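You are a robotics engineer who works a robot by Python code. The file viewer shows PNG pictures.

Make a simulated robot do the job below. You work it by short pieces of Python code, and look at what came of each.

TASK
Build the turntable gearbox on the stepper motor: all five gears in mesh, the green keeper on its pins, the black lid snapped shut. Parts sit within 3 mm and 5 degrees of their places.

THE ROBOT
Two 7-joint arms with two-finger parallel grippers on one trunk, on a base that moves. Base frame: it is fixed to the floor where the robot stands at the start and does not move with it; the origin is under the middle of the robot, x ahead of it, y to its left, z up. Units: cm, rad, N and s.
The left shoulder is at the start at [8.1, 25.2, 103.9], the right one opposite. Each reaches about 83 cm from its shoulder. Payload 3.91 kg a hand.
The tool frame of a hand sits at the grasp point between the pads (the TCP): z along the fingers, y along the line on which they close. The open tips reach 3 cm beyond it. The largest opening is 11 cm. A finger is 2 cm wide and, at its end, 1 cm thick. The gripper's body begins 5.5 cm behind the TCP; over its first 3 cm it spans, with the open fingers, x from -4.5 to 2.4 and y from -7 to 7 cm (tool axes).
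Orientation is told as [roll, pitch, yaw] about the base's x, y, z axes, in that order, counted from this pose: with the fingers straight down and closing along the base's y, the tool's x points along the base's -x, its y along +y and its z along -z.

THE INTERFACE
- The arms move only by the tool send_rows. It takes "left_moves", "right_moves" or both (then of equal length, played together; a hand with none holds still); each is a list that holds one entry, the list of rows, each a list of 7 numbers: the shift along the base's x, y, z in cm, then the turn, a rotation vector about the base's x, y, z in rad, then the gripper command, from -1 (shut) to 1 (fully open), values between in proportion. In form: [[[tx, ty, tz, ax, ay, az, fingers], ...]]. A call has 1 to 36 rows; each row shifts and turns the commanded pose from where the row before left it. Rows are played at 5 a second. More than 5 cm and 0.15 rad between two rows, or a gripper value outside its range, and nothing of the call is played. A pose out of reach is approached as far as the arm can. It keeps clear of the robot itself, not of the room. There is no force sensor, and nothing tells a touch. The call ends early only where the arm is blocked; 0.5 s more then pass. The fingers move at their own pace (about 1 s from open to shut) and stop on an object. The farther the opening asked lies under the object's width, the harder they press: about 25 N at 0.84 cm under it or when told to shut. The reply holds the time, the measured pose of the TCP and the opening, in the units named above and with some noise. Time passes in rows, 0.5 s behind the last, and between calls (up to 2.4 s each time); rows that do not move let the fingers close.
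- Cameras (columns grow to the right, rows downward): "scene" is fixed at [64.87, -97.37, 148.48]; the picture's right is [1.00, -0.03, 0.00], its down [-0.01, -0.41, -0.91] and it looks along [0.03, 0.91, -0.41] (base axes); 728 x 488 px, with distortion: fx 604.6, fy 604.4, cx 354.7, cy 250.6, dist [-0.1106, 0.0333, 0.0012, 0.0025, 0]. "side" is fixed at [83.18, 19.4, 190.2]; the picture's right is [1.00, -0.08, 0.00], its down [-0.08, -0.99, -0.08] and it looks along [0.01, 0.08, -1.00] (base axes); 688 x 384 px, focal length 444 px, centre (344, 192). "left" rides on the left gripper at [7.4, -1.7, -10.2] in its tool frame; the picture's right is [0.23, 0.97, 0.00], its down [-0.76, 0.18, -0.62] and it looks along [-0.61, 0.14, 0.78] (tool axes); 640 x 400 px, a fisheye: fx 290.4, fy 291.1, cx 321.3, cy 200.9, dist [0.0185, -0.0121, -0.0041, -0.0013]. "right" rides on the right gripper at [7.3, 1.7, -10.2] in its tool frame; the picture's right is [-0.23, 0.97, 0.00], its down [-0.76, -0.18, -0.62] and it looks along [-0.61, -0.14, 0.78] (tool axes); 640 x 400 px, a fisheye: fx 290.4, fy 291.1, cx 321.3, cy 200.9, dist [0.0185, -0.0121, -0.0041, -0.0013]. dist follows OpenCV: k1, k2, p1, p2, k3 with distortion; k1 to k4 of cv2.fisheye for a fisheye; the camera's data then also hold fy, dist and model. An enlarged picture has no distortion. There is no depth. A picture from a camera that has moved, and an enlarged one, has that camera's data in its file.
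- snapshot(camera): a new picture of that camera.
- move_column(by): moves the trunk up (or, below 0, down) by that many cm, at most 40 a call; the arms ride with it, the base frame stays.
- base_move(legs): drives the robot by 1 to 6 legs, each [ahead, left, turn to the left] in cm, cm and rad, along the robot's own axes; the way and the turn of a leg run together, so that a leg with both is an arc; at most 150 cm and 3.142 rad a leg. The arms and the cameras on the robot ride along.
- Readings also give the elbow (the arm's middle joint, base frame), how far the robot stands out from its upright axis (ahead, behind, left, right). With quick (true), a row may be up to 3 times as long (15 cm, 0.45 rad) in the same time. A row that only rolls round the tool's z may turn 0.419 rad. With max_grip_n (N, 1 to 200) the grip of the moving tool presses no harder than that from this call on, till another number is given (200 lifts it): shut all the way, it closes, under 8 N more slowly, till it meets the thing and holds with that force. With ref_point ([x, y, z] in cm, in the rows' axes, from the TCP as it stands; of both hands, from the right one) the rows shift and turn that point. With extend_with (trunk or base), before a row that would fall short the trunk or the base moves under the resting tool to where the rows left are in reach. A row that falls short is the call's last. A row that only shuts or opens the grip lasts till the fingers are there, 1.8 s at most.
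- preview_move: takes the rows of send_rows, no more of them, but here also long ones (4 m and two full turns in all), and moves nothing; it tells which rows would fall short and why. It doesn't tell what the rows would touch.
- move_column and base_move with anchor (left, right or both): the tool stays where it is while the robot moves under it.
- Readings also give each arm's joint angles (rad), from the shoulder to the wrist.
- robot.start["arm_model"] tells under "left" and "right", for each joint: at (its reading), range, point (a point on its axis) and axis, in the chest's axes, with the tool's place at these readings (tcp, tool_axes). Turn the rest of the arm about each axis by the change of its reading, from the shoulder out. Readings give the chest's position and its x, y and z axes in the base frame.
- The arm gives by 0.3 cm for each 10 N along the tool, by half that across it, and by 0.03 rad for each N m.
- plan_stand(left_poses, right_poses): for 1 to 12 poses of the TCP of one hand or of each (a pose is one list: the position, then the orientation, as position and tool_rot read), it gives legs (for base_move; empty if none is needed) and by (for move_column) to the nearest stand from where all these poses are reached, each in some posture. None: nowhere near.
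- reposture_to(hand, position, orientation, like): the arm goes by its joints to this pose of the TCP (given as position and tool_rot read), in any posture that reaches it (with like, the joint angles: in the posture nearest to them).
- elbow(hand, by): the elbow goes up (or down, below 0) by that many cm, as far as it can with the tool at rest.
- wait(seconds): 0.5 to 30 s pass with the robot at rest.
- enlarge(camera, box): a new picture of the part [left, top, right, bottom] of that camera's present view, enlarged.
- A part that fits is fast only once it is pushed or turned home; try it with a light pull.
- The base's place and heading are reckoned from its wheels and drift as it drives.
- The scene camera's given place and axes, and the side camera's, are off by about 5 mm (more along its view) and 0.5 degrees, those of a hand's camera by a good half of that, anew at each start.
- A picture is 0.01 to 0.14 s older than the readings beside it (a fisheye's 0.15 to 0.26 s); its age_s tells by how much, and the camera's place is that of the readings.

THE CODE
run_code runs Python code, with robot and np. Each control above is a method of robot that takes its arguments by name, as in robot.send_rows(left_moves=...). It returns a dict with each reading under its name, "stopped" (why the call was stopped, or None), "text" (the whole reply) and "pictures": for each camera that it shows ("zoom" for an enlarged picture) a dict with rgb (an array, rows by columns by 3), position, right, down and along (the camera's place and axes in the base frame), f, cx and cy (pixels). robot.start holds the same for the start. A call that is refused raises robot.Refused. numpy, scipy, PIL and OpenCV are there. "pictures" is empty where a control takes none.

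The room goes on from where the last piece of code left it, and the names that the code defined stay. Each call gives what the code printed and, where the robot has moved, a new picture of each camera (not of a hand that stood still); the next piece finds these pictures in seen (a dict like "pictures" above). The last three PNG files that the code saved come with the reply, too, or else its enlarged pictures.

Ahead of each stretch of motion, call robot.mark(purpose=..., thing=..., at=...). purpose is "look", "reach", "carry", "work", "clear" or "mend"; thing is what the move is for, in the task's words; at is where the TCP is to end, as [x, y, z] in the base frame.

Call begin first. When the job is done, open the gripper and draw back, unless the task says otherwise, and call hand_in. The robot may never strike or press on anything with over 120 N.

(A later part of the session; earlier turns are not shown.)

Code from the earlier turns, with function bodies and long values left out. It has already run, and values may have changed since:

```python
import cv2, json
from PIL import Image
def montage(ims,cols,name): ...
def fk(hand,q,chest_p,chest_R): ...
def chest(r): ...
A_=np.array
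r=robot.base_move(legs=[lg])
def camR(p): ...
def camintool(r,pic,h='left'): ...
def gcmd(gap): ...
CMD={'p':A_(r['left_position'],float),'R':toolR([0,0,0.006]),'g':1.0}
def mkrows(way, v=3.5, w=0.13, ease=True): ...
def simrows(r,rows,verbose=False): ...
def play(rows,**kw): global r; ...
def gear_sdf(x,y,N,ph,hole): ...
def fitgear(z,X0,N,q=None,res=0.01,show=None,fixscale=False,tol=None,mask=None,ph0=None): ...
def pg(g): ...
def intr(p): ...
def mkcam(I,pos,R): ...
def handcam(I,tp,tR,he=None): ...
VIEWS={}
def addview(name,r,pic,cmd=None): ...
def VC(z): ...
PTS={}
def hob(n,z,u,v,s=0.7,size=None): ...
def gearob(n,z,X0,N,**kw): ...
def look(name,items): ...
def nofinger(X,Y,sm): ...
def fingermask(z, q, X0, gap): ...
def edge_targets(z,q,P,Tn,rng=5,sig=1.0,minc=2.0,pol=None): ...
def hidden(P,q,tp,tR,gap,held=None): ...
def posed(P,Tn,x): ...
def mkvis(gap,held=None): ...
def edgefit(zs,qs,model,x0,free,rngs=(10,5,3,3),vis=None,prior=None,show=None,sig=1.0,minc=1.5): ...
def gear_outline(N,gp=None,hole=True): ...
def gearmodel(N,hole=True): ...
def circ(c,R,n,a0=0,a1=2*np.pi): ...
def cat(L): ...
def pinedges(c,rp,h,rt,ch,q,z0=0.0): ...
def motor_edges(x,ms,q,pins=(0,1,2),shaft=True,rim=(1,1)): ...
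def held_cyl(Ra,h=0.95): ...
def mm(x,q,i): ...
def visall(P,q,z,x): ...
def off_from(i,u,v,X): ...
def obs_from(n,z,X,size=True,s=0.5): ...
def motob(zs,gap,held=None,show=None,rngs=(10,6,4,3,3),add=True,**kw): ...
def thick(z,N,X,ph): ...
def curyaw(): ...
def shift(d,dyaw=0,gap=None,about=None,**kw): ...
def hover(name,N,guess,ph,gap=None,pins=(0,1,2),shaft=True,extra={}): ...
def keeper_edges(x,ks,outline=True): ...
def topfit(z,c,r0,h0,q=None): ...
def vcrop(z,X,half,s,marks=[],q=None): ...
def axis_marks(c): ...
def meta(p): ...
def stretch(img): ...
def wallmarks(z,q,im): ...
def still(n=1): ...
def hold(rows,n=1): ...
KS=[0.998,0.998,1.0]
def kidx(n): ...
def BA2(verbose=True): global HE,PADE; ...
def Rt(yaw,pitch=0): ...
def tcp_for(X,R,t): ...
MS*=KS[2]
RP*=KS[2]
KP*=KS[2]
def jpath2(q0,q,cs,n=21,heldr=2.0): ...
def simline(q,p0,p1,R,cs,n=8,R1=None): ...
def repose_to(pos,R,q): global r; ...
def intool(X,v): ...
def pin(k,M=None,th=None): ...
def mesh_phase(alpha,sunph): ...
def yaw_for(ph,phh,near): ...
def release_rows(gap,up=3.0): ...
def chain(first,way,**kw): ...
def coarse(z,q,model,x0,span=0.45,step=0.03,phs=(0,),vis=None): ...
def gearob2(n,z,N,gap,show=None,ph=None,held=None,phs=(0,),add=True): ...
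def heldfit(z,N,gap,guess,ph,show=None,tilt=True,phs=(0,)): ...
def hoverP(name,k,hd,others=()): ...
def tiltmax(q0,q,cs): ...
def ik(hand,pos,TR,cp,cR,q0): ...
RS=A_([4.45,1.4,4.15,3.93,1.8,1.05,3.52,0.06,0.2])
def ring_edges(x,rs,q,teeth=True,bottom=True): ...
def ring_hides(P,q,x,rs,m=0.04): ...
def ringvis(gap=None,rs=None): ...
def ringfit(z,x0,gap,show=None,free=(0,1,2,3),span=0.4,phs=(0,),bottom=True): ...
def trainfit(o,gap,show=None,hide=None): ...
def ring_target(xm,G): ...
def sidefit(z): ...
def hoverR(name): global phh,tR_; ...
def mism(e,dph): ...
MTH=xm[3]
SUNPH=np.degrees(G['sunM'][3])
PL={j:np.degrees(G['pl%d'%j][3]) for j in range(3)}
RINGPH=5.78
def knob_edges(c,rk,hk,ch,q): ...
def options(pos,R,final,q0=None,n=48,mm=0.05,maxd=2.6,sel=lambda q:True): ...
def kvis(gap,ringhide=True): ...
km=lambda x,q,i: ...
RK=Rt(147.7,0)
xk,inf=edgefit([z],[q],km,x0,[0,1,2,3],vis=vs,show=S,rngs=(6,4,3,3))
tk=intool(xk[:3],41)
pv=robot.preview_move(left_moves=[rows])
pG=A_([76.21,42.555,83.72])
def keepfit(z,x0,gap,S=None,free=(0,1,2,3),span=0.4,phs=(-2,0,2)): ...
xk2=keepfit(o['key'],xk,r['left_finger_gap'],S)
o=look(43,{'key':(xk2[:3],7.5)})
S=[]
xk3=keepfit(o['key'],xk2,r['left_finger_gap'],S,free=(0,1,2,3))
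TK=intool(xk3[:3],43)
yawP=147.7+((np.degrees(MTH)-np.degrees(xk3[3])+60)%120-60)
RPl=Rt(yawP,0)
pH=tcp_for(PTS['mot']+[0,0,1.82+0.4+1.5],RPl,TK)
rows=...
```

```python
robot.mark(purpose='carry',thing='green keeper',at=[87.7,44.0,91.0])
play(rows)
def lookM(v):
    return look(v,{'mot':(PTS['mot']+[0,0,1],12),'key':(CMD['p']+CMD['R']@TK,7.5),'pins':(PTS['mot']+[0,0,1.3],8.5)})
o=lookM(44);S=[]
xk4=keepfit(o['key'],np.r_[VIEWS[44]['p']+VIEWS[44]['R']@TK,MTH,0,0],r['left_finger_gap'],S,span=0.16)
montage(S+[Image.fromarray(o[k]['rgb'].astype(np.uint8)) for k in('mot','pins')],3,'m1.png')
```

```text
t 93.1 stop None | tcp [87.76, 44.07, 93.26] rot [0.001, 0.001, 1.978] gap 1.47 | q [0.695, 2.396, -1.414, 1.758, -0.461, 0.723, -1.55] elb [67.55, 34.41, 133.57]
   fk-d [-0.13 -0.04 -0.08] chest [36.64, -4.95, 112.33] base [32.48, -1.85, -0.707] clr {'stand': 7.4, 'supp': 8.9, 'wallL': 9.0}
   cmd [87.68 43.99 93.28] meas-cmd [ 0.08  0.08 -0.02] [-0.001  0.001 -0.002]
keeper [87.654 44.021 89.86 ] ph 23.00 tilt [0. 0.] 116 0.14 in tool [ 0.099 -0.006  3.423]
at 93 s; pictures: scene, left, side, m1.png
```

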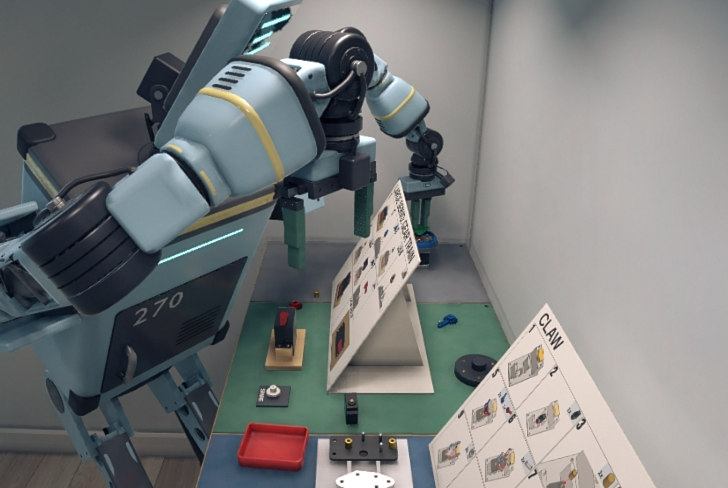

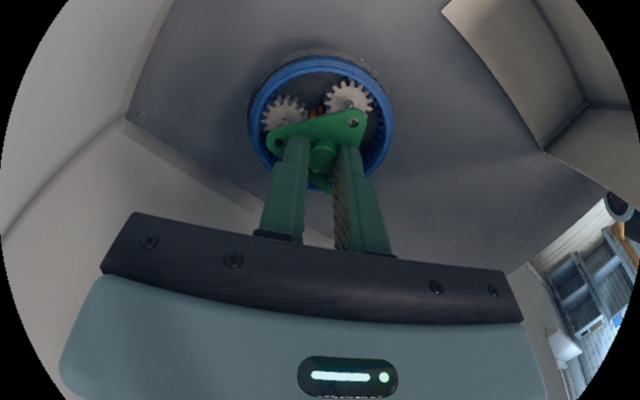

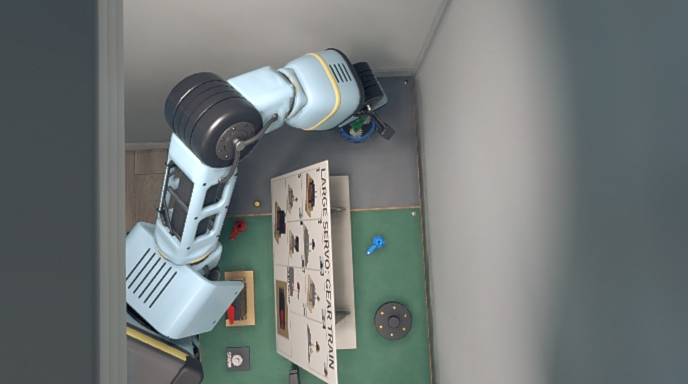

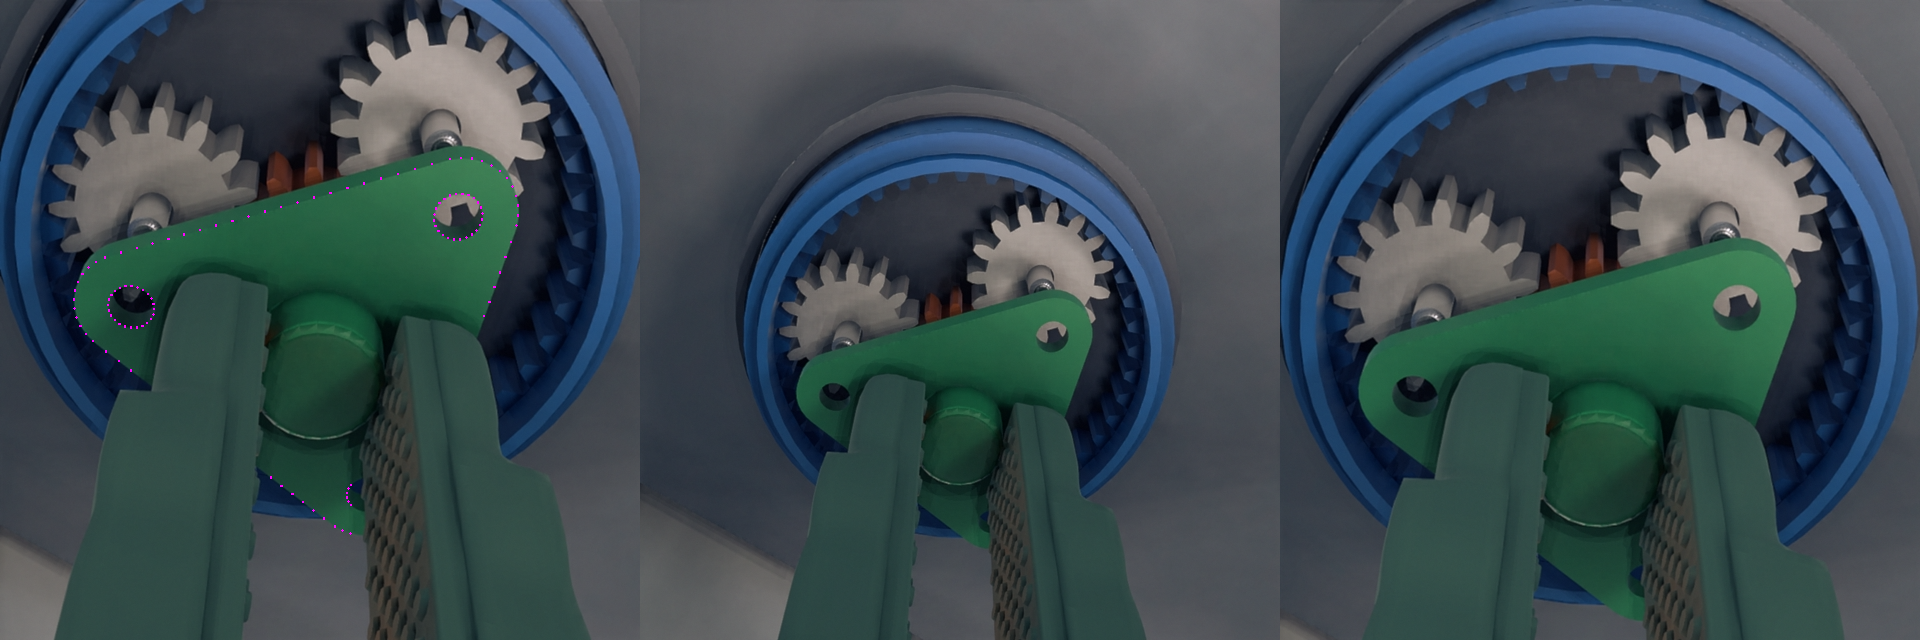

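```python
def keephide(P,q,xk,m=0.07):
    h=np.zeros(len(P),bool)
    H=A_([xk[:2]+RP*A_([np.cos(xk[3]+k*2*np.pi/3),np.sin(xk[3]+k*2*np.pi/3)]) for k in range(3)])
    for zz in (xk[2],xk[2]-0.2,xk[2]-0.41):
        t=(zz-q['position'][2])/(P[:,2]-q['position'][2]);Q=q['position'][:2]+(P[:,:2]-q['position'][:2])*t[:,None]
        d=A_([-cv2.pointPolygonTest(H.astype(np.float32),(float(a),float(b)),True) for a,b in Q])
        h|=(d<KP[1]+m)&(t<1)
    return h
print(MS,RS,PL,SUNPH,KS)
def underfit(o,xk,gap,xr0,S=None,pins=True,planets=(0,2)):
    z=o['mot'];q=VC(z);rv=ringvis(gap);vs=lambda P,q,z,x:rv(P,q,z,x)&~keephide(P,q,xk)
    zs=[o['mot'],o['pins']];qs=[VC(a) for a in zs]
    m0=lambda x,q,i:ring_edges(x,RS,q,teeth=False,bottom=False);m1=lambda x,q,i:ring_edges(x,RS,q,bottom=False)
    x=coarse(z,q,m0,xr0,span=0.32,step=0.04,vis=vs);x,_=edgefit([z],[q],m0,x,[0,1,2],vis=vs,rngs=(6,4))
    x=coarse(z,q,m1,x,span=0,phs=np.arange(-4,4.1,0.5),vis=vs)
    xr,inf=edgefit(zs,qs,m1,x,[0,1,2,3],vis=vs,rngs=(4,3,3),show=S,sig=0.8)
    print('ring',xr[:3],'ph %.2f'%np.degrees(xr[3]),inf['n'],inf['med'],'| keeper - ring',xk[:3]-xr[:3],'ph diff %.2f'%np.degrees(xk[3]-xr[3]))
    out={'ring':xr};v0=mkvis(gap);vk=lambda P,q,z,x:v0(P,q,z,x)&~keephide(P,q,xk)
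    z=o['pins'];q=VC(z);g15=gearmodel(15,hole=False)
    for j in planets:
        c=pin(j,xr[:3],MTH)+[0,0,1];x0=np.r_[c,np.radians(PL[j]),0,0]
        x0=coarse(z,q,g15,x0,span=0.12,phs=np.arange(-12,12,2),vis=vk)
        xs,inf=edgefit([z],[q],g15,x0,[0,1,3],vis=vk,show=S,rngs=(6,4,3,3))
        h=pin(j,xk[:3],xk[3]);print(' planet',j,xs[:3],'ph %.1f'%np.degrees(xs[3]),inf['n'],inf['med'],'rel ring',(xs[:2]-xr[:2]),'| to hole',xs[:2]-h[:2]);out['pl',j]=xs
        if pins:
            pm=lambda x,q,i:cat(pinedges(x[:3],MS[3],MS[4],0,MS[7],q,z0=1.0))
            xp,inf=edgefit([z],[q],pm,np.r_[xs[:2],xr[2],0],[0,1],vis=vk,show=S,rngs=(4,3,3),minc=1.0)
            print(' pin   ',j,xp[:2],inf['n'],inf['med'],'rel ring',xp[:2]-xr[:2],'| to hole',xp[:2]-h[:2]);out['pin',j]=xp
    return out
S=[];U44=underfit(o,xk4,1.47,np.r_[PTS['mot'],np.radians(RINGPH),0,0],S)
montage(S,3,'m1.png')
```

```text
[4.539 4.858 0.199 0.246 1.825 0.314 1.003 0.105 0.072] [4.46  1.405 4.12  3.903 1.81  1.107 3.575 0.075 0.222] {0: np.float64(10.984361605421334), 1: np.float64(9.923216644423416), 2: np.float64(11.739651216075549)} 8.47879200580411 [np.float64(0.9970498251870872), np.float64(0.9970122458239699), 1.0]
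ring [87.705 43.969 86.168] ph 5.61 929 0.23 | keeper - ring [-0.05   0.052  3.692] ph diff 17.39
 planet 0 [89.893 44.872 87.168] ph 10.9 195 0.19 rel ring [2.188 0.902] | to hole [ 0.058 -0.075]
 pin    0 [89.91  44.917] 24 0.36 rel ring [2.205 0.948] | to hole [ 0.075 -0.03 ]
 planet 2 [87.422 41.617 87.168] ph 11.6 224 0.13 rel ring [-0.283 -2.353] | to hole [ 0.056 -0.053]
 pin    2 [87.459 41.61 ] 34 0.6 rel ring [-0.245 -2.359] | to hole [ 0.093 -0.06 ]
at 93 s; pictures: m1.png
```

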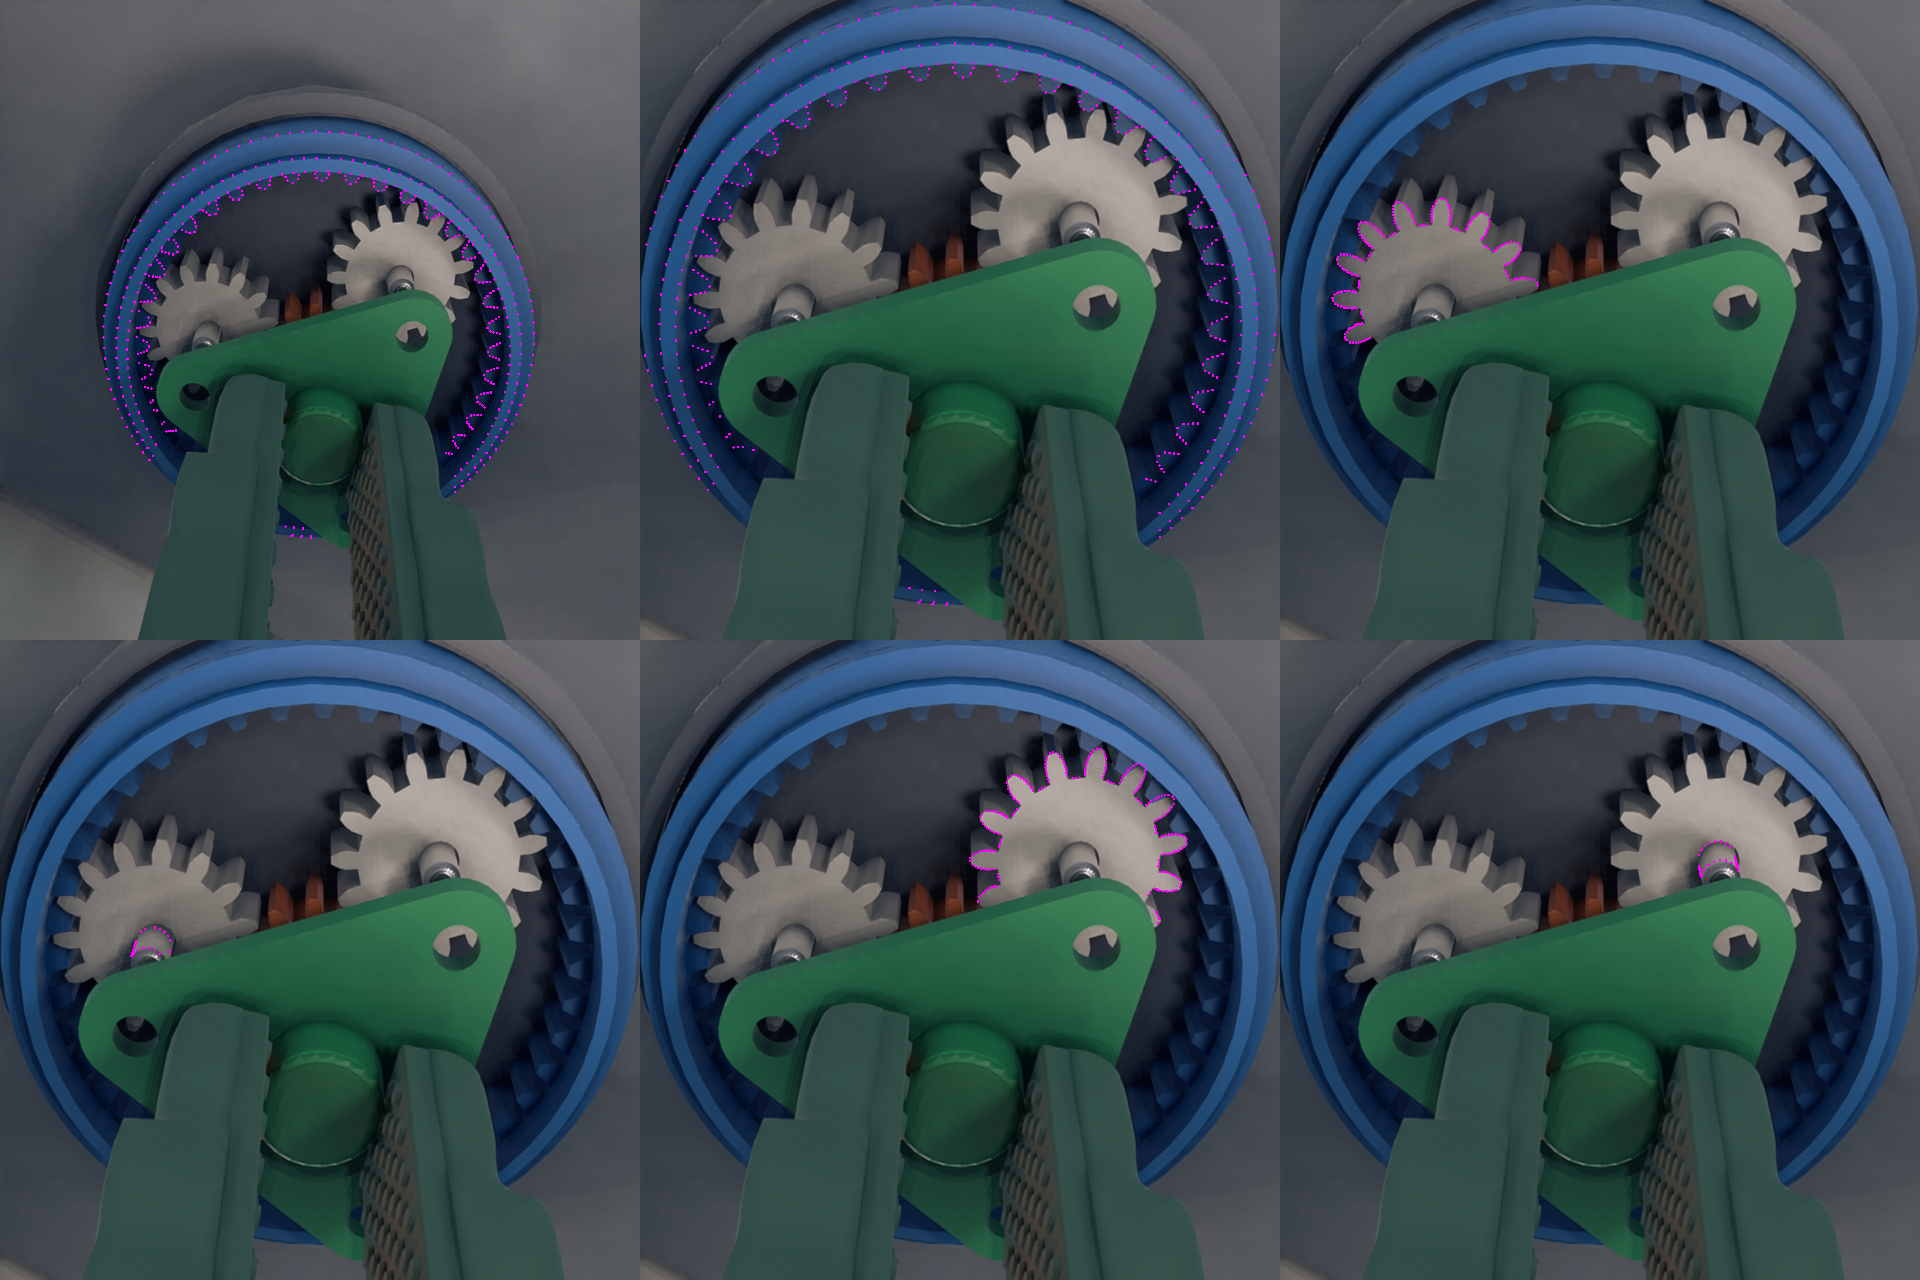

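```python
play(hold(shift([0.07,-0.05,-1.22],v=0.7),2))
def kcheck(v,xr0,pins=False,tilt=False):
    o=lookM(v);S=[];gap=r['left_finger_gap']
    xk=keepfit(o['key'],np.r_[VIEWS[v]['p']+VIEWS[v]['R']@TK,MTH,0,0],gap,S,span=0.16)
    if tilt: keepfit(o['key'],xk,gap,None,span=0,phs=(0,),free=(0,1,2,3,4,5))
    U=underfit(o,xk,gap,xr0,S,pins=pins)
    montage([Image.fromarray(o[k]['rgb'].astype(np.uint8)) for k in('key','mot')]+S[:1]+S[2:5],3,'m1.png');return xk,U
xk5,U45=kcheck(45,U44['ring'])
```

```text
t 94.3 stop None | tcp [87.89, 43.92, 92.14] rot [0.001, 0.001, 1.98] gap 1.47 | q [0.686, 2.372, -1.414, 1.758, -0.466, 0.696, -1.539] elb [68.33, 34.76, 132.8]
   fk-d [-0.08 -0.01 -0.07] chest [36.65, -4.95, 112.32] base [32.49, -1.85, -0.707] clr {'stand': 7.5, 'supp': 8.7}
   cmd [87.75 43.94 92.06] meas-cmd [ 0.14 -0.02  0.08] [-0.001  0.001  0.   ]
keeper [87.791 43.869 88.737] ph 23.16 tilt [0. 0.] 116 0.11 in tool [ 0.101 -0.006  3.418]
ring [87.767 43.967 86.2  ] ph 5.72 925 0.16 | keeper - ring [ 0.024 -0.098  2.537] ph diff 17.43
 planet 0 [89.952 44.874 87.2  ] ph 11.0 170 0.18 rel ring [2.185 0.907] | to hole [-0.017  0.074]
 planet 2 [87.489 41.614 87.2  ] ph 11.7 202 0.15 rel ring [-0.278 -2.353] | to hole [-0.019  0.097]
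at 94 s; pictures: scene, left, side, m1.png
```

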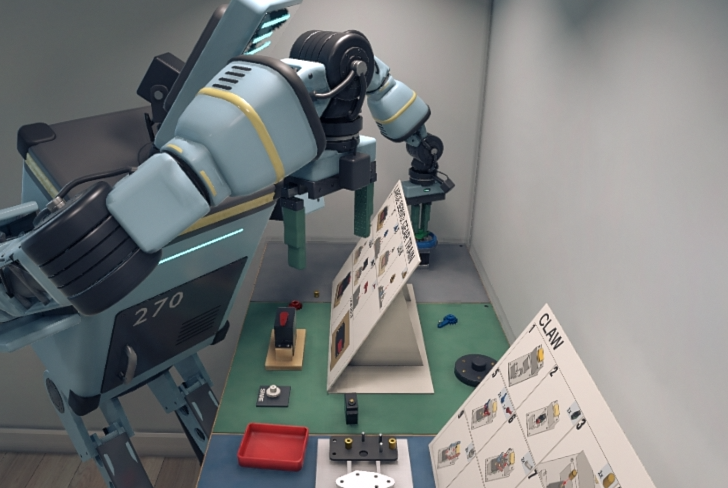

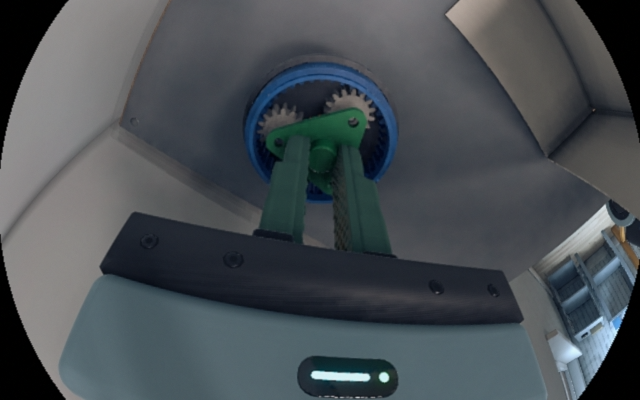

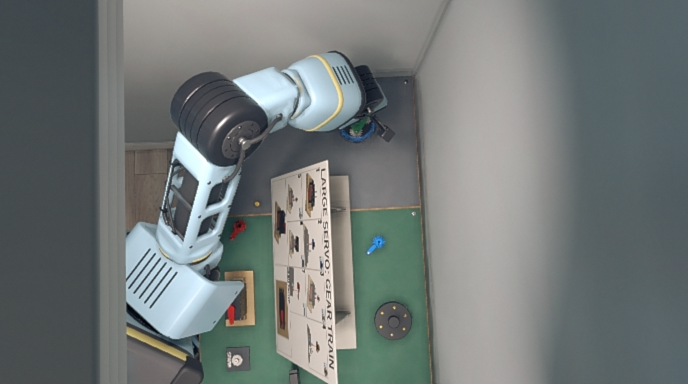

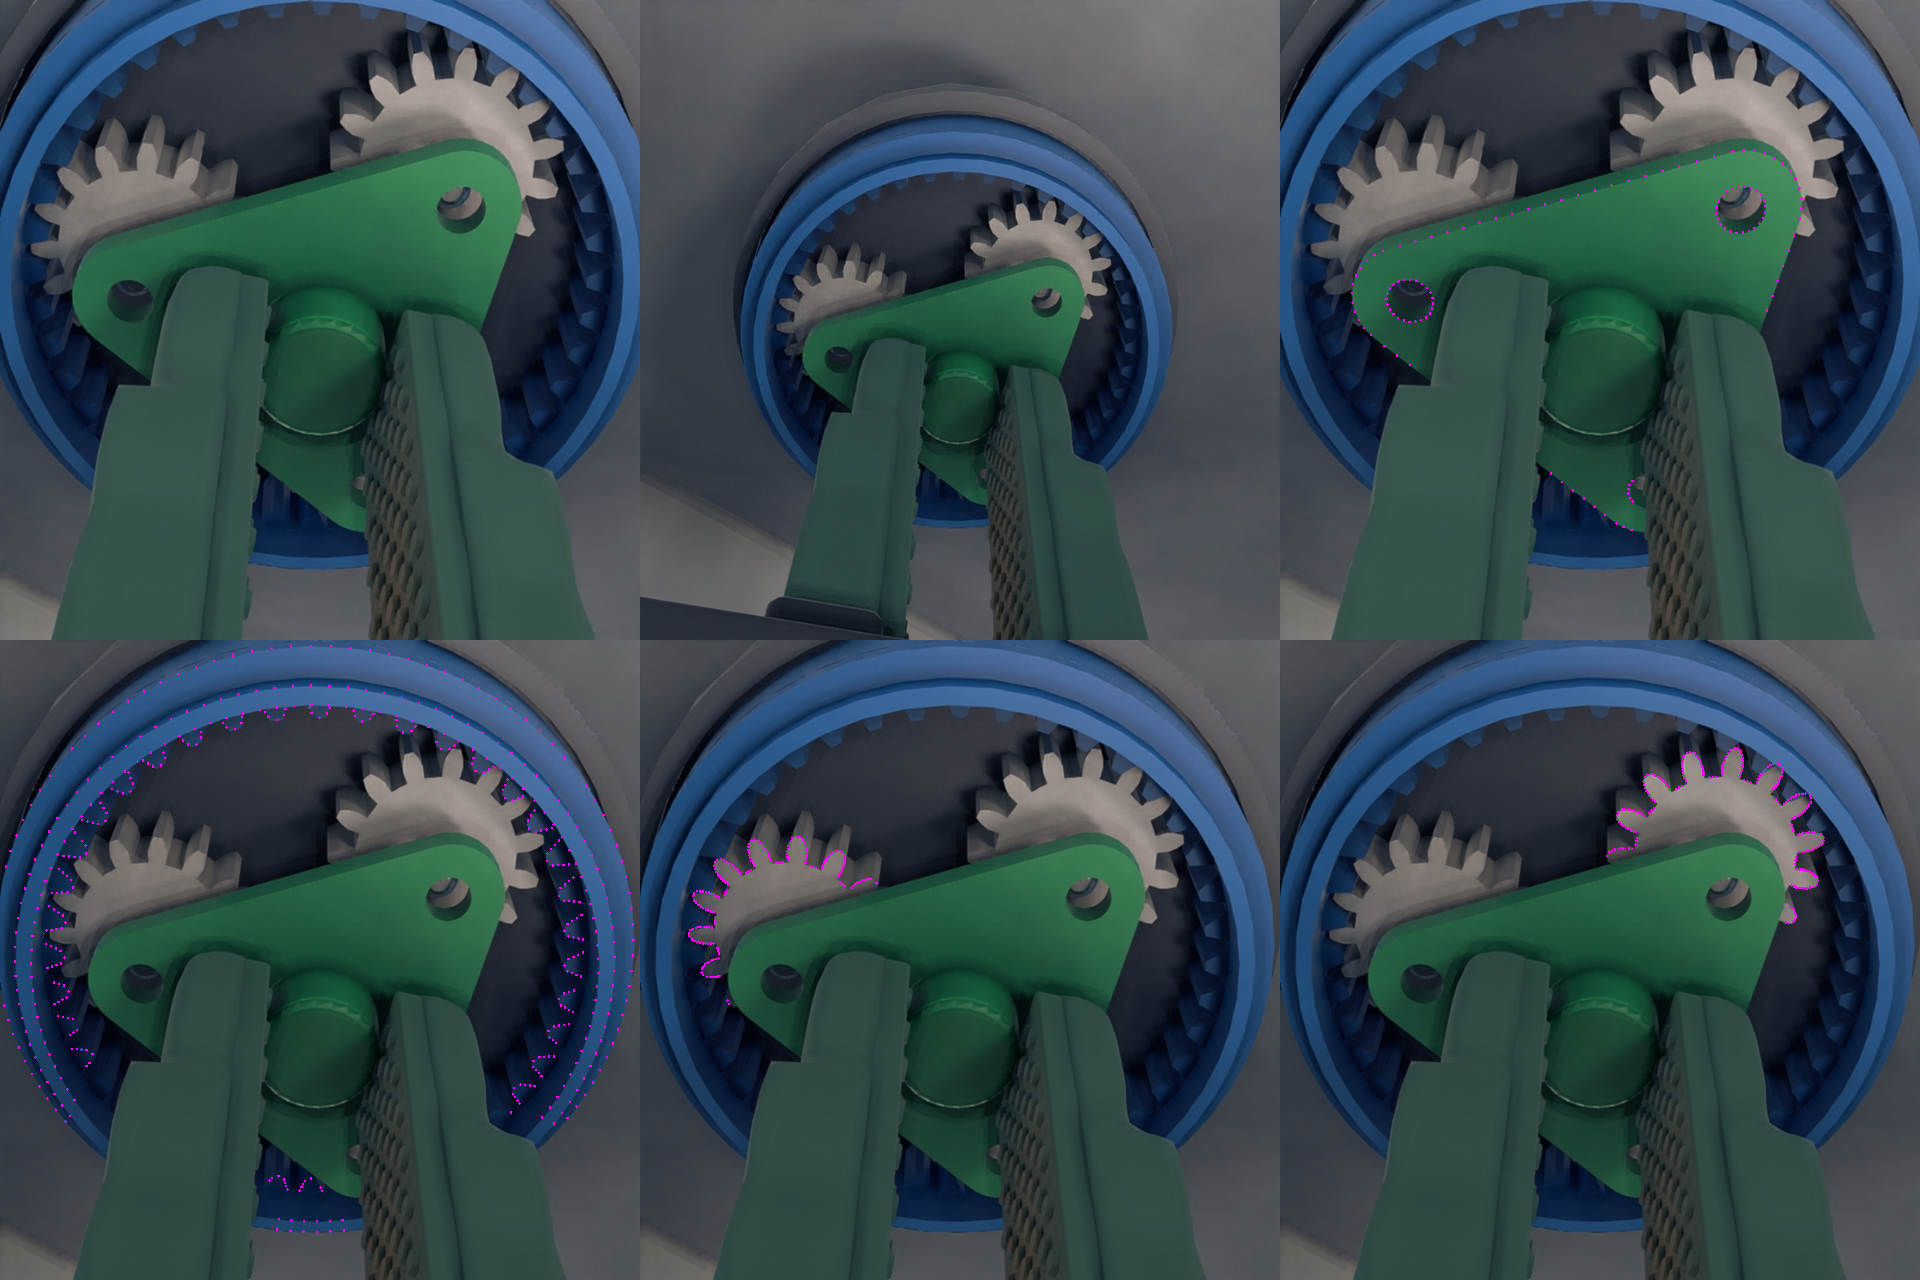

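```python
play(hold([[0,0.085,-0.22,0,0,0,-1]],2))
xk6,U46=kcheck(46,U45['ring'])
```

```text
t 95.0 stop None | tcp [87.78, 43.95, 91.91] rot [0.001, 0.001, 1.98] gap 1.47 | q [0.689, 2.368, -1.421, 1.758, -0.468, 0.693, -1.543] elb [68.03, 34.5, 132.92]
   fk-d [-0.15  0.08 -0.07] chest [36.64, -4.96, 112.32] base [32.49, -1.85, -0.707] clr {'stand': 7.4, 'supp': 8.7}
   cmd [87.75 44.03 91.84] meas-cmd [ 0.03 -0.08  0.07] [-0.001  0.001  0.   ]
keeper [87.668 43.979 88.492] ph 23.07 tilt [0. 0.] 116 0.11 in tool [ 0.097 -0.008  3.43 ]
ring [87.723 43.94  86.159] ph 5.66 939 0.19 | keeper - ring [-0.055  0.039  2.332] ph diff 17.41
 planet 0 [89.908 44.846 87.159] ph 10.9 175 0.16 rel ring [2.185 0.905] | to hole [ 0.061 -0.062]
 planet 2 [87.443 41.589 87.159] ph 11.6 208 0.13 rel ring [-0.28  -2.352] | to hole [ 0.06  -0.039]
at 95 s; pictures: scene, side, m1.png
```

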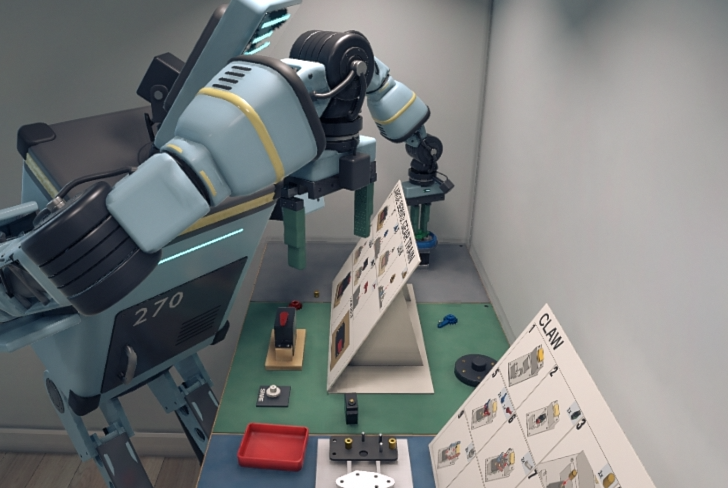

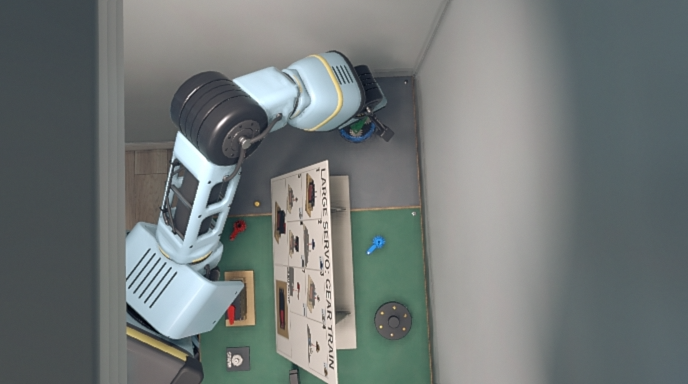

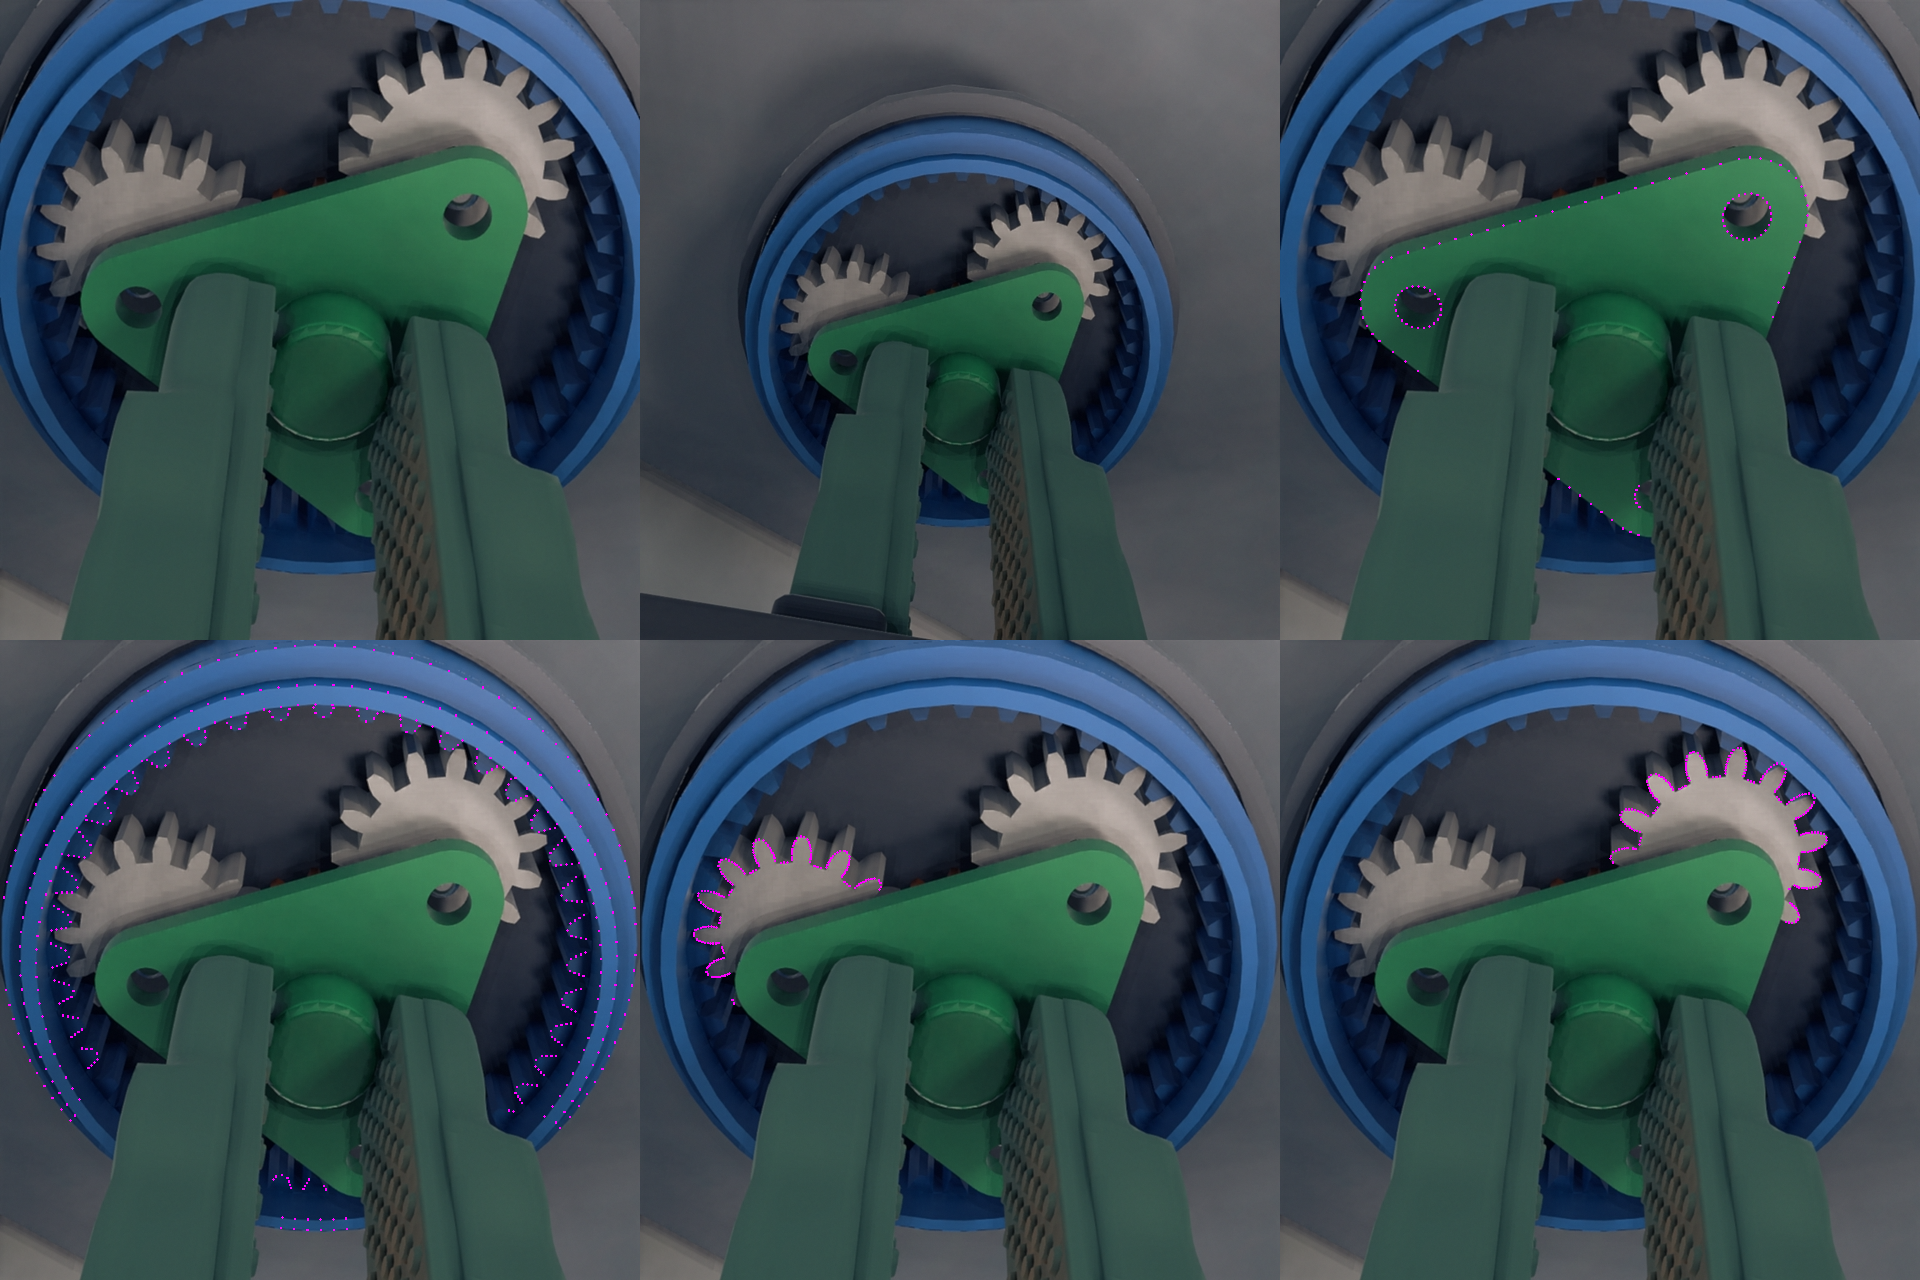

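```python
cs=chest(r);qn=A_(r['left_joint angles']);qn,_,_=ik('left',CMD['p'],CMD['R'],*cs,qn)
for d in ([1,0.1,-0.02],[0.07,-0.05,-1.22],[0,0.085,-0.22],[0,0,-0.35],[0.03,-0.02,-0.35],[0.06,-0.04,-0.35],[0.06,0,-0.35],[0.1,0,0],[0,0.1,0]):
    q_,_,_=ik('left',CMD['p']+A_(d),CMD['R'],*cs,qn);print(d,((q_-qn)*1000).round(1))
p0=fk('left',qn,*cs)[0]
for j in range(7):
    q_=qn.copy();q_[j]+=0.001;o_=fk('left',q_,*cs);print(j,(o_[0]+o_[1]@TK-p0-CMD['R']@TK).round(3))
```

```text
[1, 0.1, -0.02] [-11.  -19.6  20.5 -35.9   2.2  19.    5.7]
[0.07, -0.05, -1.22] [ -7.1 -26.7  -3.7  -2.1  -5.  -26.3   5.6]
[0, 0.085, -0.22] [ 0.6 -5.6 -2.9 -2.7 -0.8 -3.5 -1.1]
[0, 0, -0.35] [-1.5 -7.4 -1.9 -0.2 -1.5 -7.7  1.1]
[0.03, -0.02, -0.35] [-2.2 -7.7 -0.8 -0.6 -1.4 -7.5  1.8]
[0.06, -0.04, -0.35] [-2.9 -8.   0.3 -0.9 -1.4 -7.4  2.5]
[0.06, 0, -0.35] [-2.2 -8.4 -0.5 -2.1 -1.3 -6.7  1.6]
[0.1, 0, 0] [-1.2 -1.8  2.3 -3.2  0.2  1.7  0.8]
[0, 0.1, 0] [ 1.8 -1.1 -2.  -3.   0.1  1.6 -2.2]
0 [ 0.017 -0.015  0.006]
1 [0.009 0.024 0.045]
2 [ 0.036 -0.031  0.01 ]
3 [-0.028 -0.034 -0.02 ]
4 [ 0.005 -0.013  0.   ]
5 [-0.021 -0.008  0.   ]
6 [0. 0. 0.]
at 95 s; pictures: none, as the robot has not moved
```

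```python
play(hold([[0.04,-0.027,-0.2,0,0,0,-1],[0.02,-0.013,-0.2,0,0,0,-1]],2))
xk7,U47=kcheck(47,U46['ring'],tilt=True)
```

```text
t 95.9 stop None | tcp [87.96, 43.96, 91.3] rot [0.001, 0.001, 1.98] gap 1.47 | q [0.686, 2.356, -1.421, 1.754, -0.469, 0.684, -1.539] elb [68.54, 34.73, 132.29]
   fk-d [-0.2   0.06  0.07] chest [36.64, -4.96, 112.32] base [32.49, -1.85, -0.707] clr {'stand': 7.2, 'supp': 8.6}
   cmd [87.81 43.99 91.44] meas-cmd [ 0.15 -0.03 -0.14] [-0.001  0.001  0.   ]
keeper [87.834 43.916 87.976] ph 23.13 tilt [0. 0.] 114 0.11 in tool [ 0.103 -0.005  3.412]
keeper [87.835 43.914 87.982] ph 23.21 tilt [-0.12  0.15] 114 0.09 in tool [ 0.105 -0.005  3.406]
ring [87.807 43.894 86.127] ph 5.72 928 0.17 | keeper - ring [0.027 0.022 1.848] ph diff 17.41
 planet 0 [89.992 44.801 87.127] ph 11.0 175 0.19 rel ring [2.185 0.907] | to hole [-0.02  -0.045]
 planet 2 [87.528 41.541 87.127] ph 11.7 210 0.14 rel ring [-0.279 -2.352] | to hole [-0.023 -0.022]
at 96 s; pictures: scene, left, side, m1.png
```

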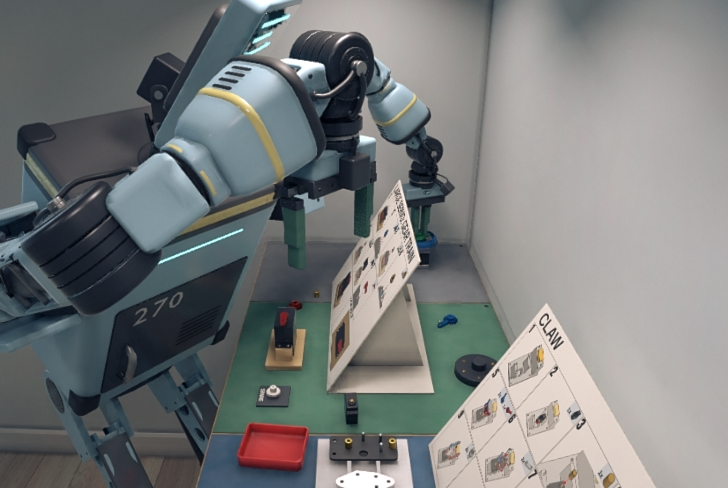

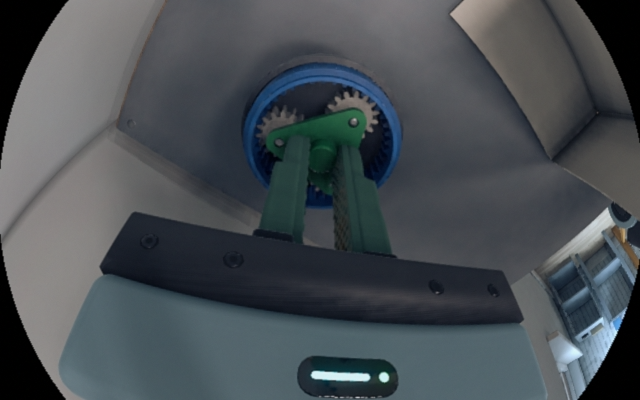

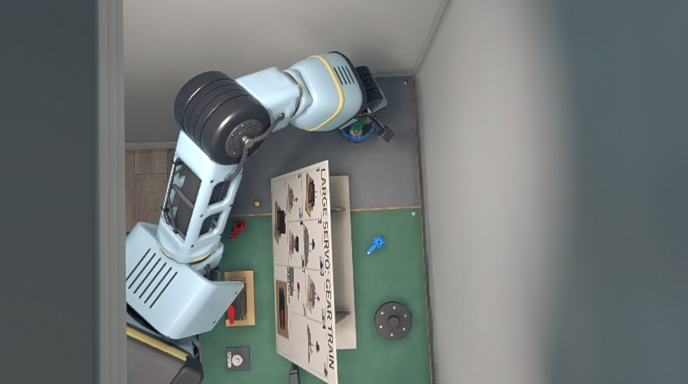

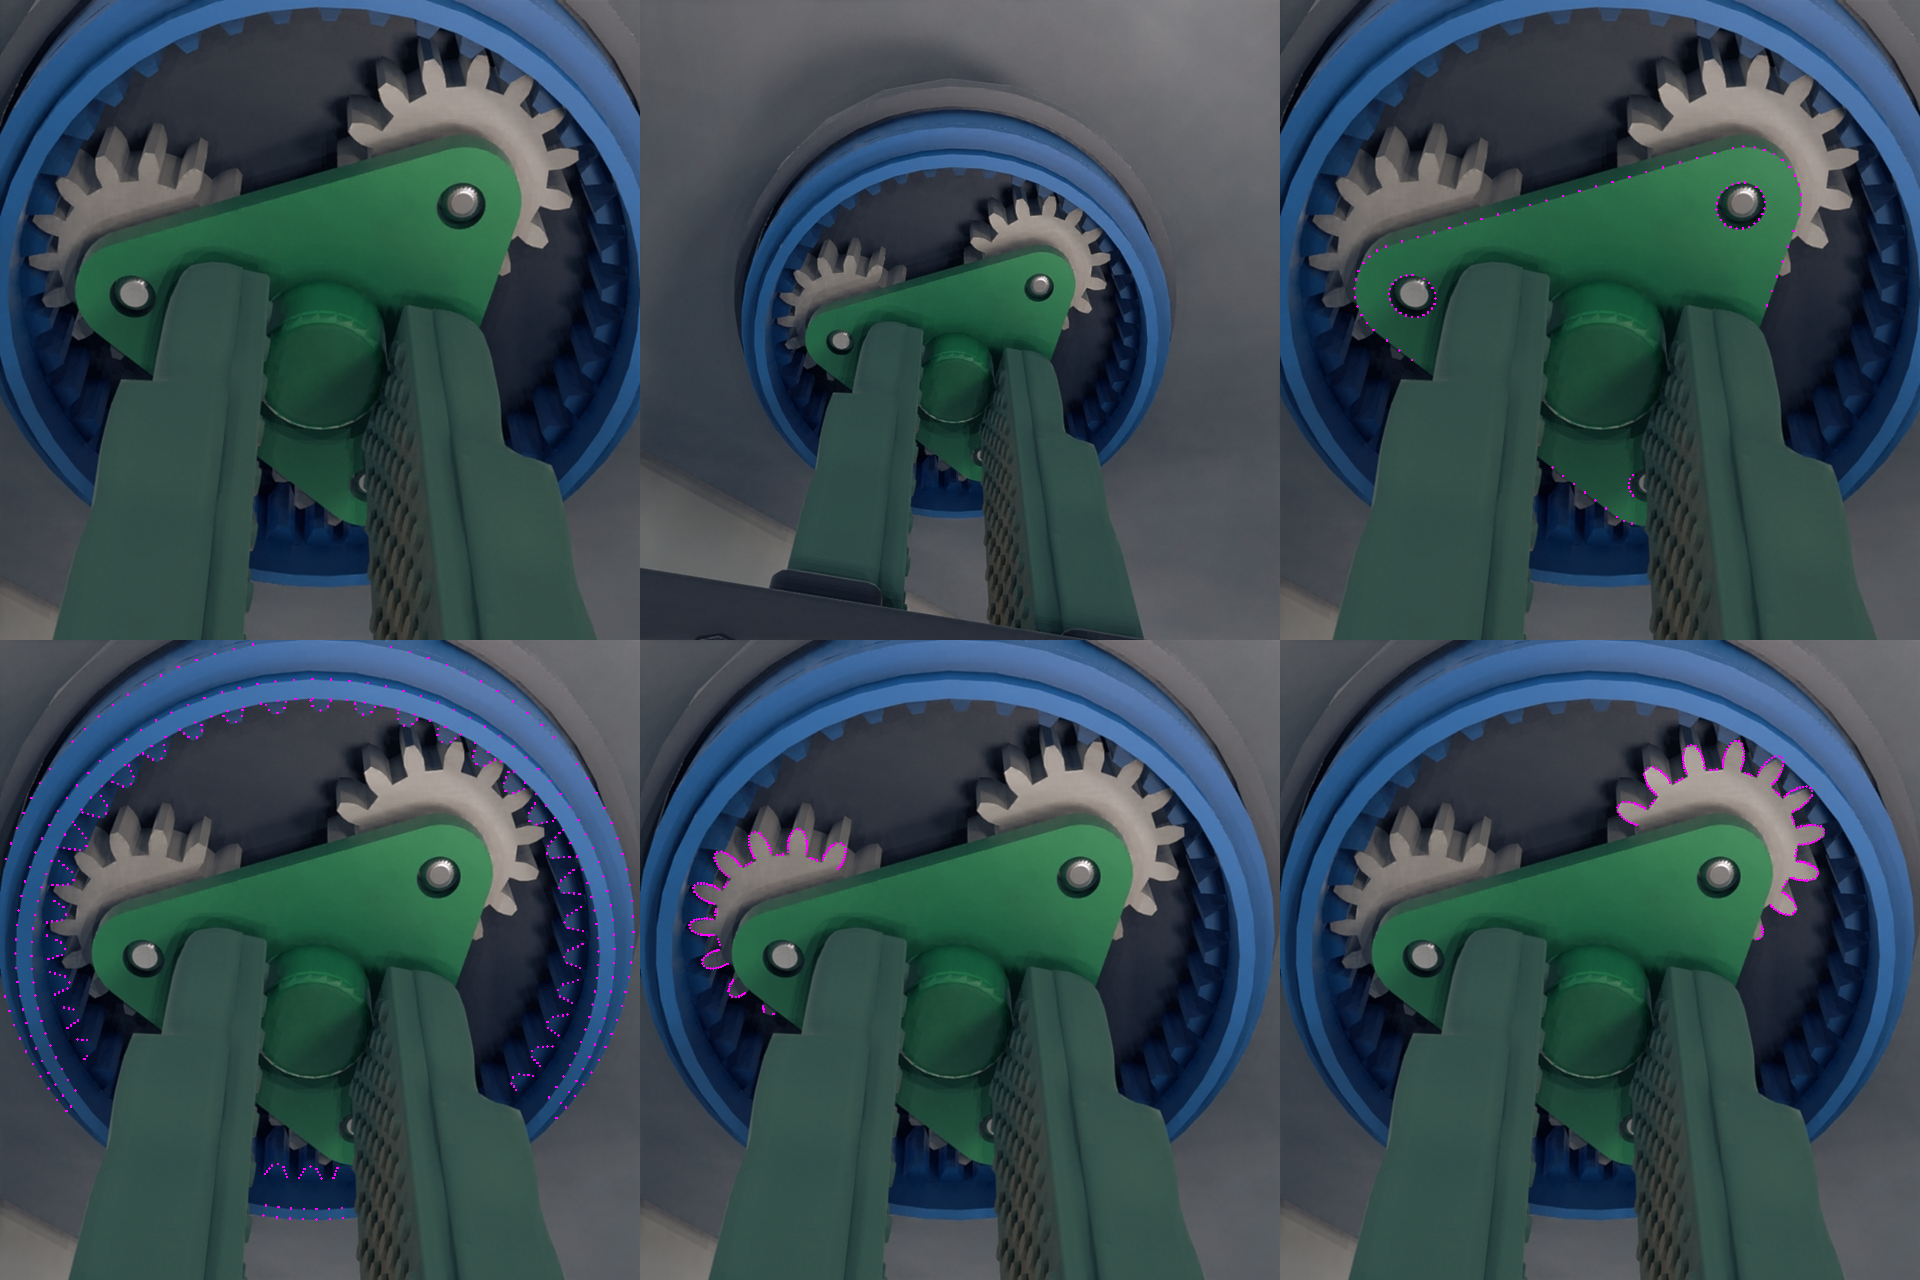

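```python
robot.mark(purpose='work',thing='green keeper',at=[87.8,44.0,90.9])
play(hold([[0,0,-0.3,0,0,0,-1],[0,0,-0.25,0,0,0,-1],[0,0,-0.2,0,0,0,-1]],2))
xk8,U48=kcheck(48,U47['ring'],tilt=True)
```

```text
t 97.0 stop None | tcp [87.84, 43.99, 91.1] rot [-0.001, 0.001, 1.98] gap 1.47 | q [0.684, 2.347, -1.422, 1.754, -0.471, 0.675, -1.538] elb [68.52, 34.78, 132.3]
   fk-d [-0.09 -0.05 -0.1 ] chest [36.6, -5.0, 112.33] base [32.49, -1.85, -0.707] clr {'stand': 6.9, 'supp': 8.5}
   cmd [87.81 43.99 90.69] meas-cmd [0.03 0.   0.41] [-0.001 -0.001  0.   ]
keeper [87.747 43.942 87.654] ph 23.08 tilt [0. 0.] 111 0.15 in tool [ 0.1   -0.005  3.415]
keeper [87.747 43.943 87.649] ph 23.01 tilt [ 0.06 -0.17] 111 0.17 in tool [ 0.099 -0.005  3.419]
ring [87.723 43.95  86.147] ph 5.67 919 0.16 | keeper - ring [ 0.024 -0.008  1.506] ph diff 17.41
 planet 0 [89.91  44.856 87.147] ph 10.9 183 0.17 rel ring [2.188 0.906] | to hole [-0.016 -0.015]
 planet 2 [87.442 41.598 87.147] ph 11.6 211 0.13 rel ring [-0.281 -2.352] | to hole [-0.019  0.008]
at 97 s; pictures: scene, left, side, m1.png
```

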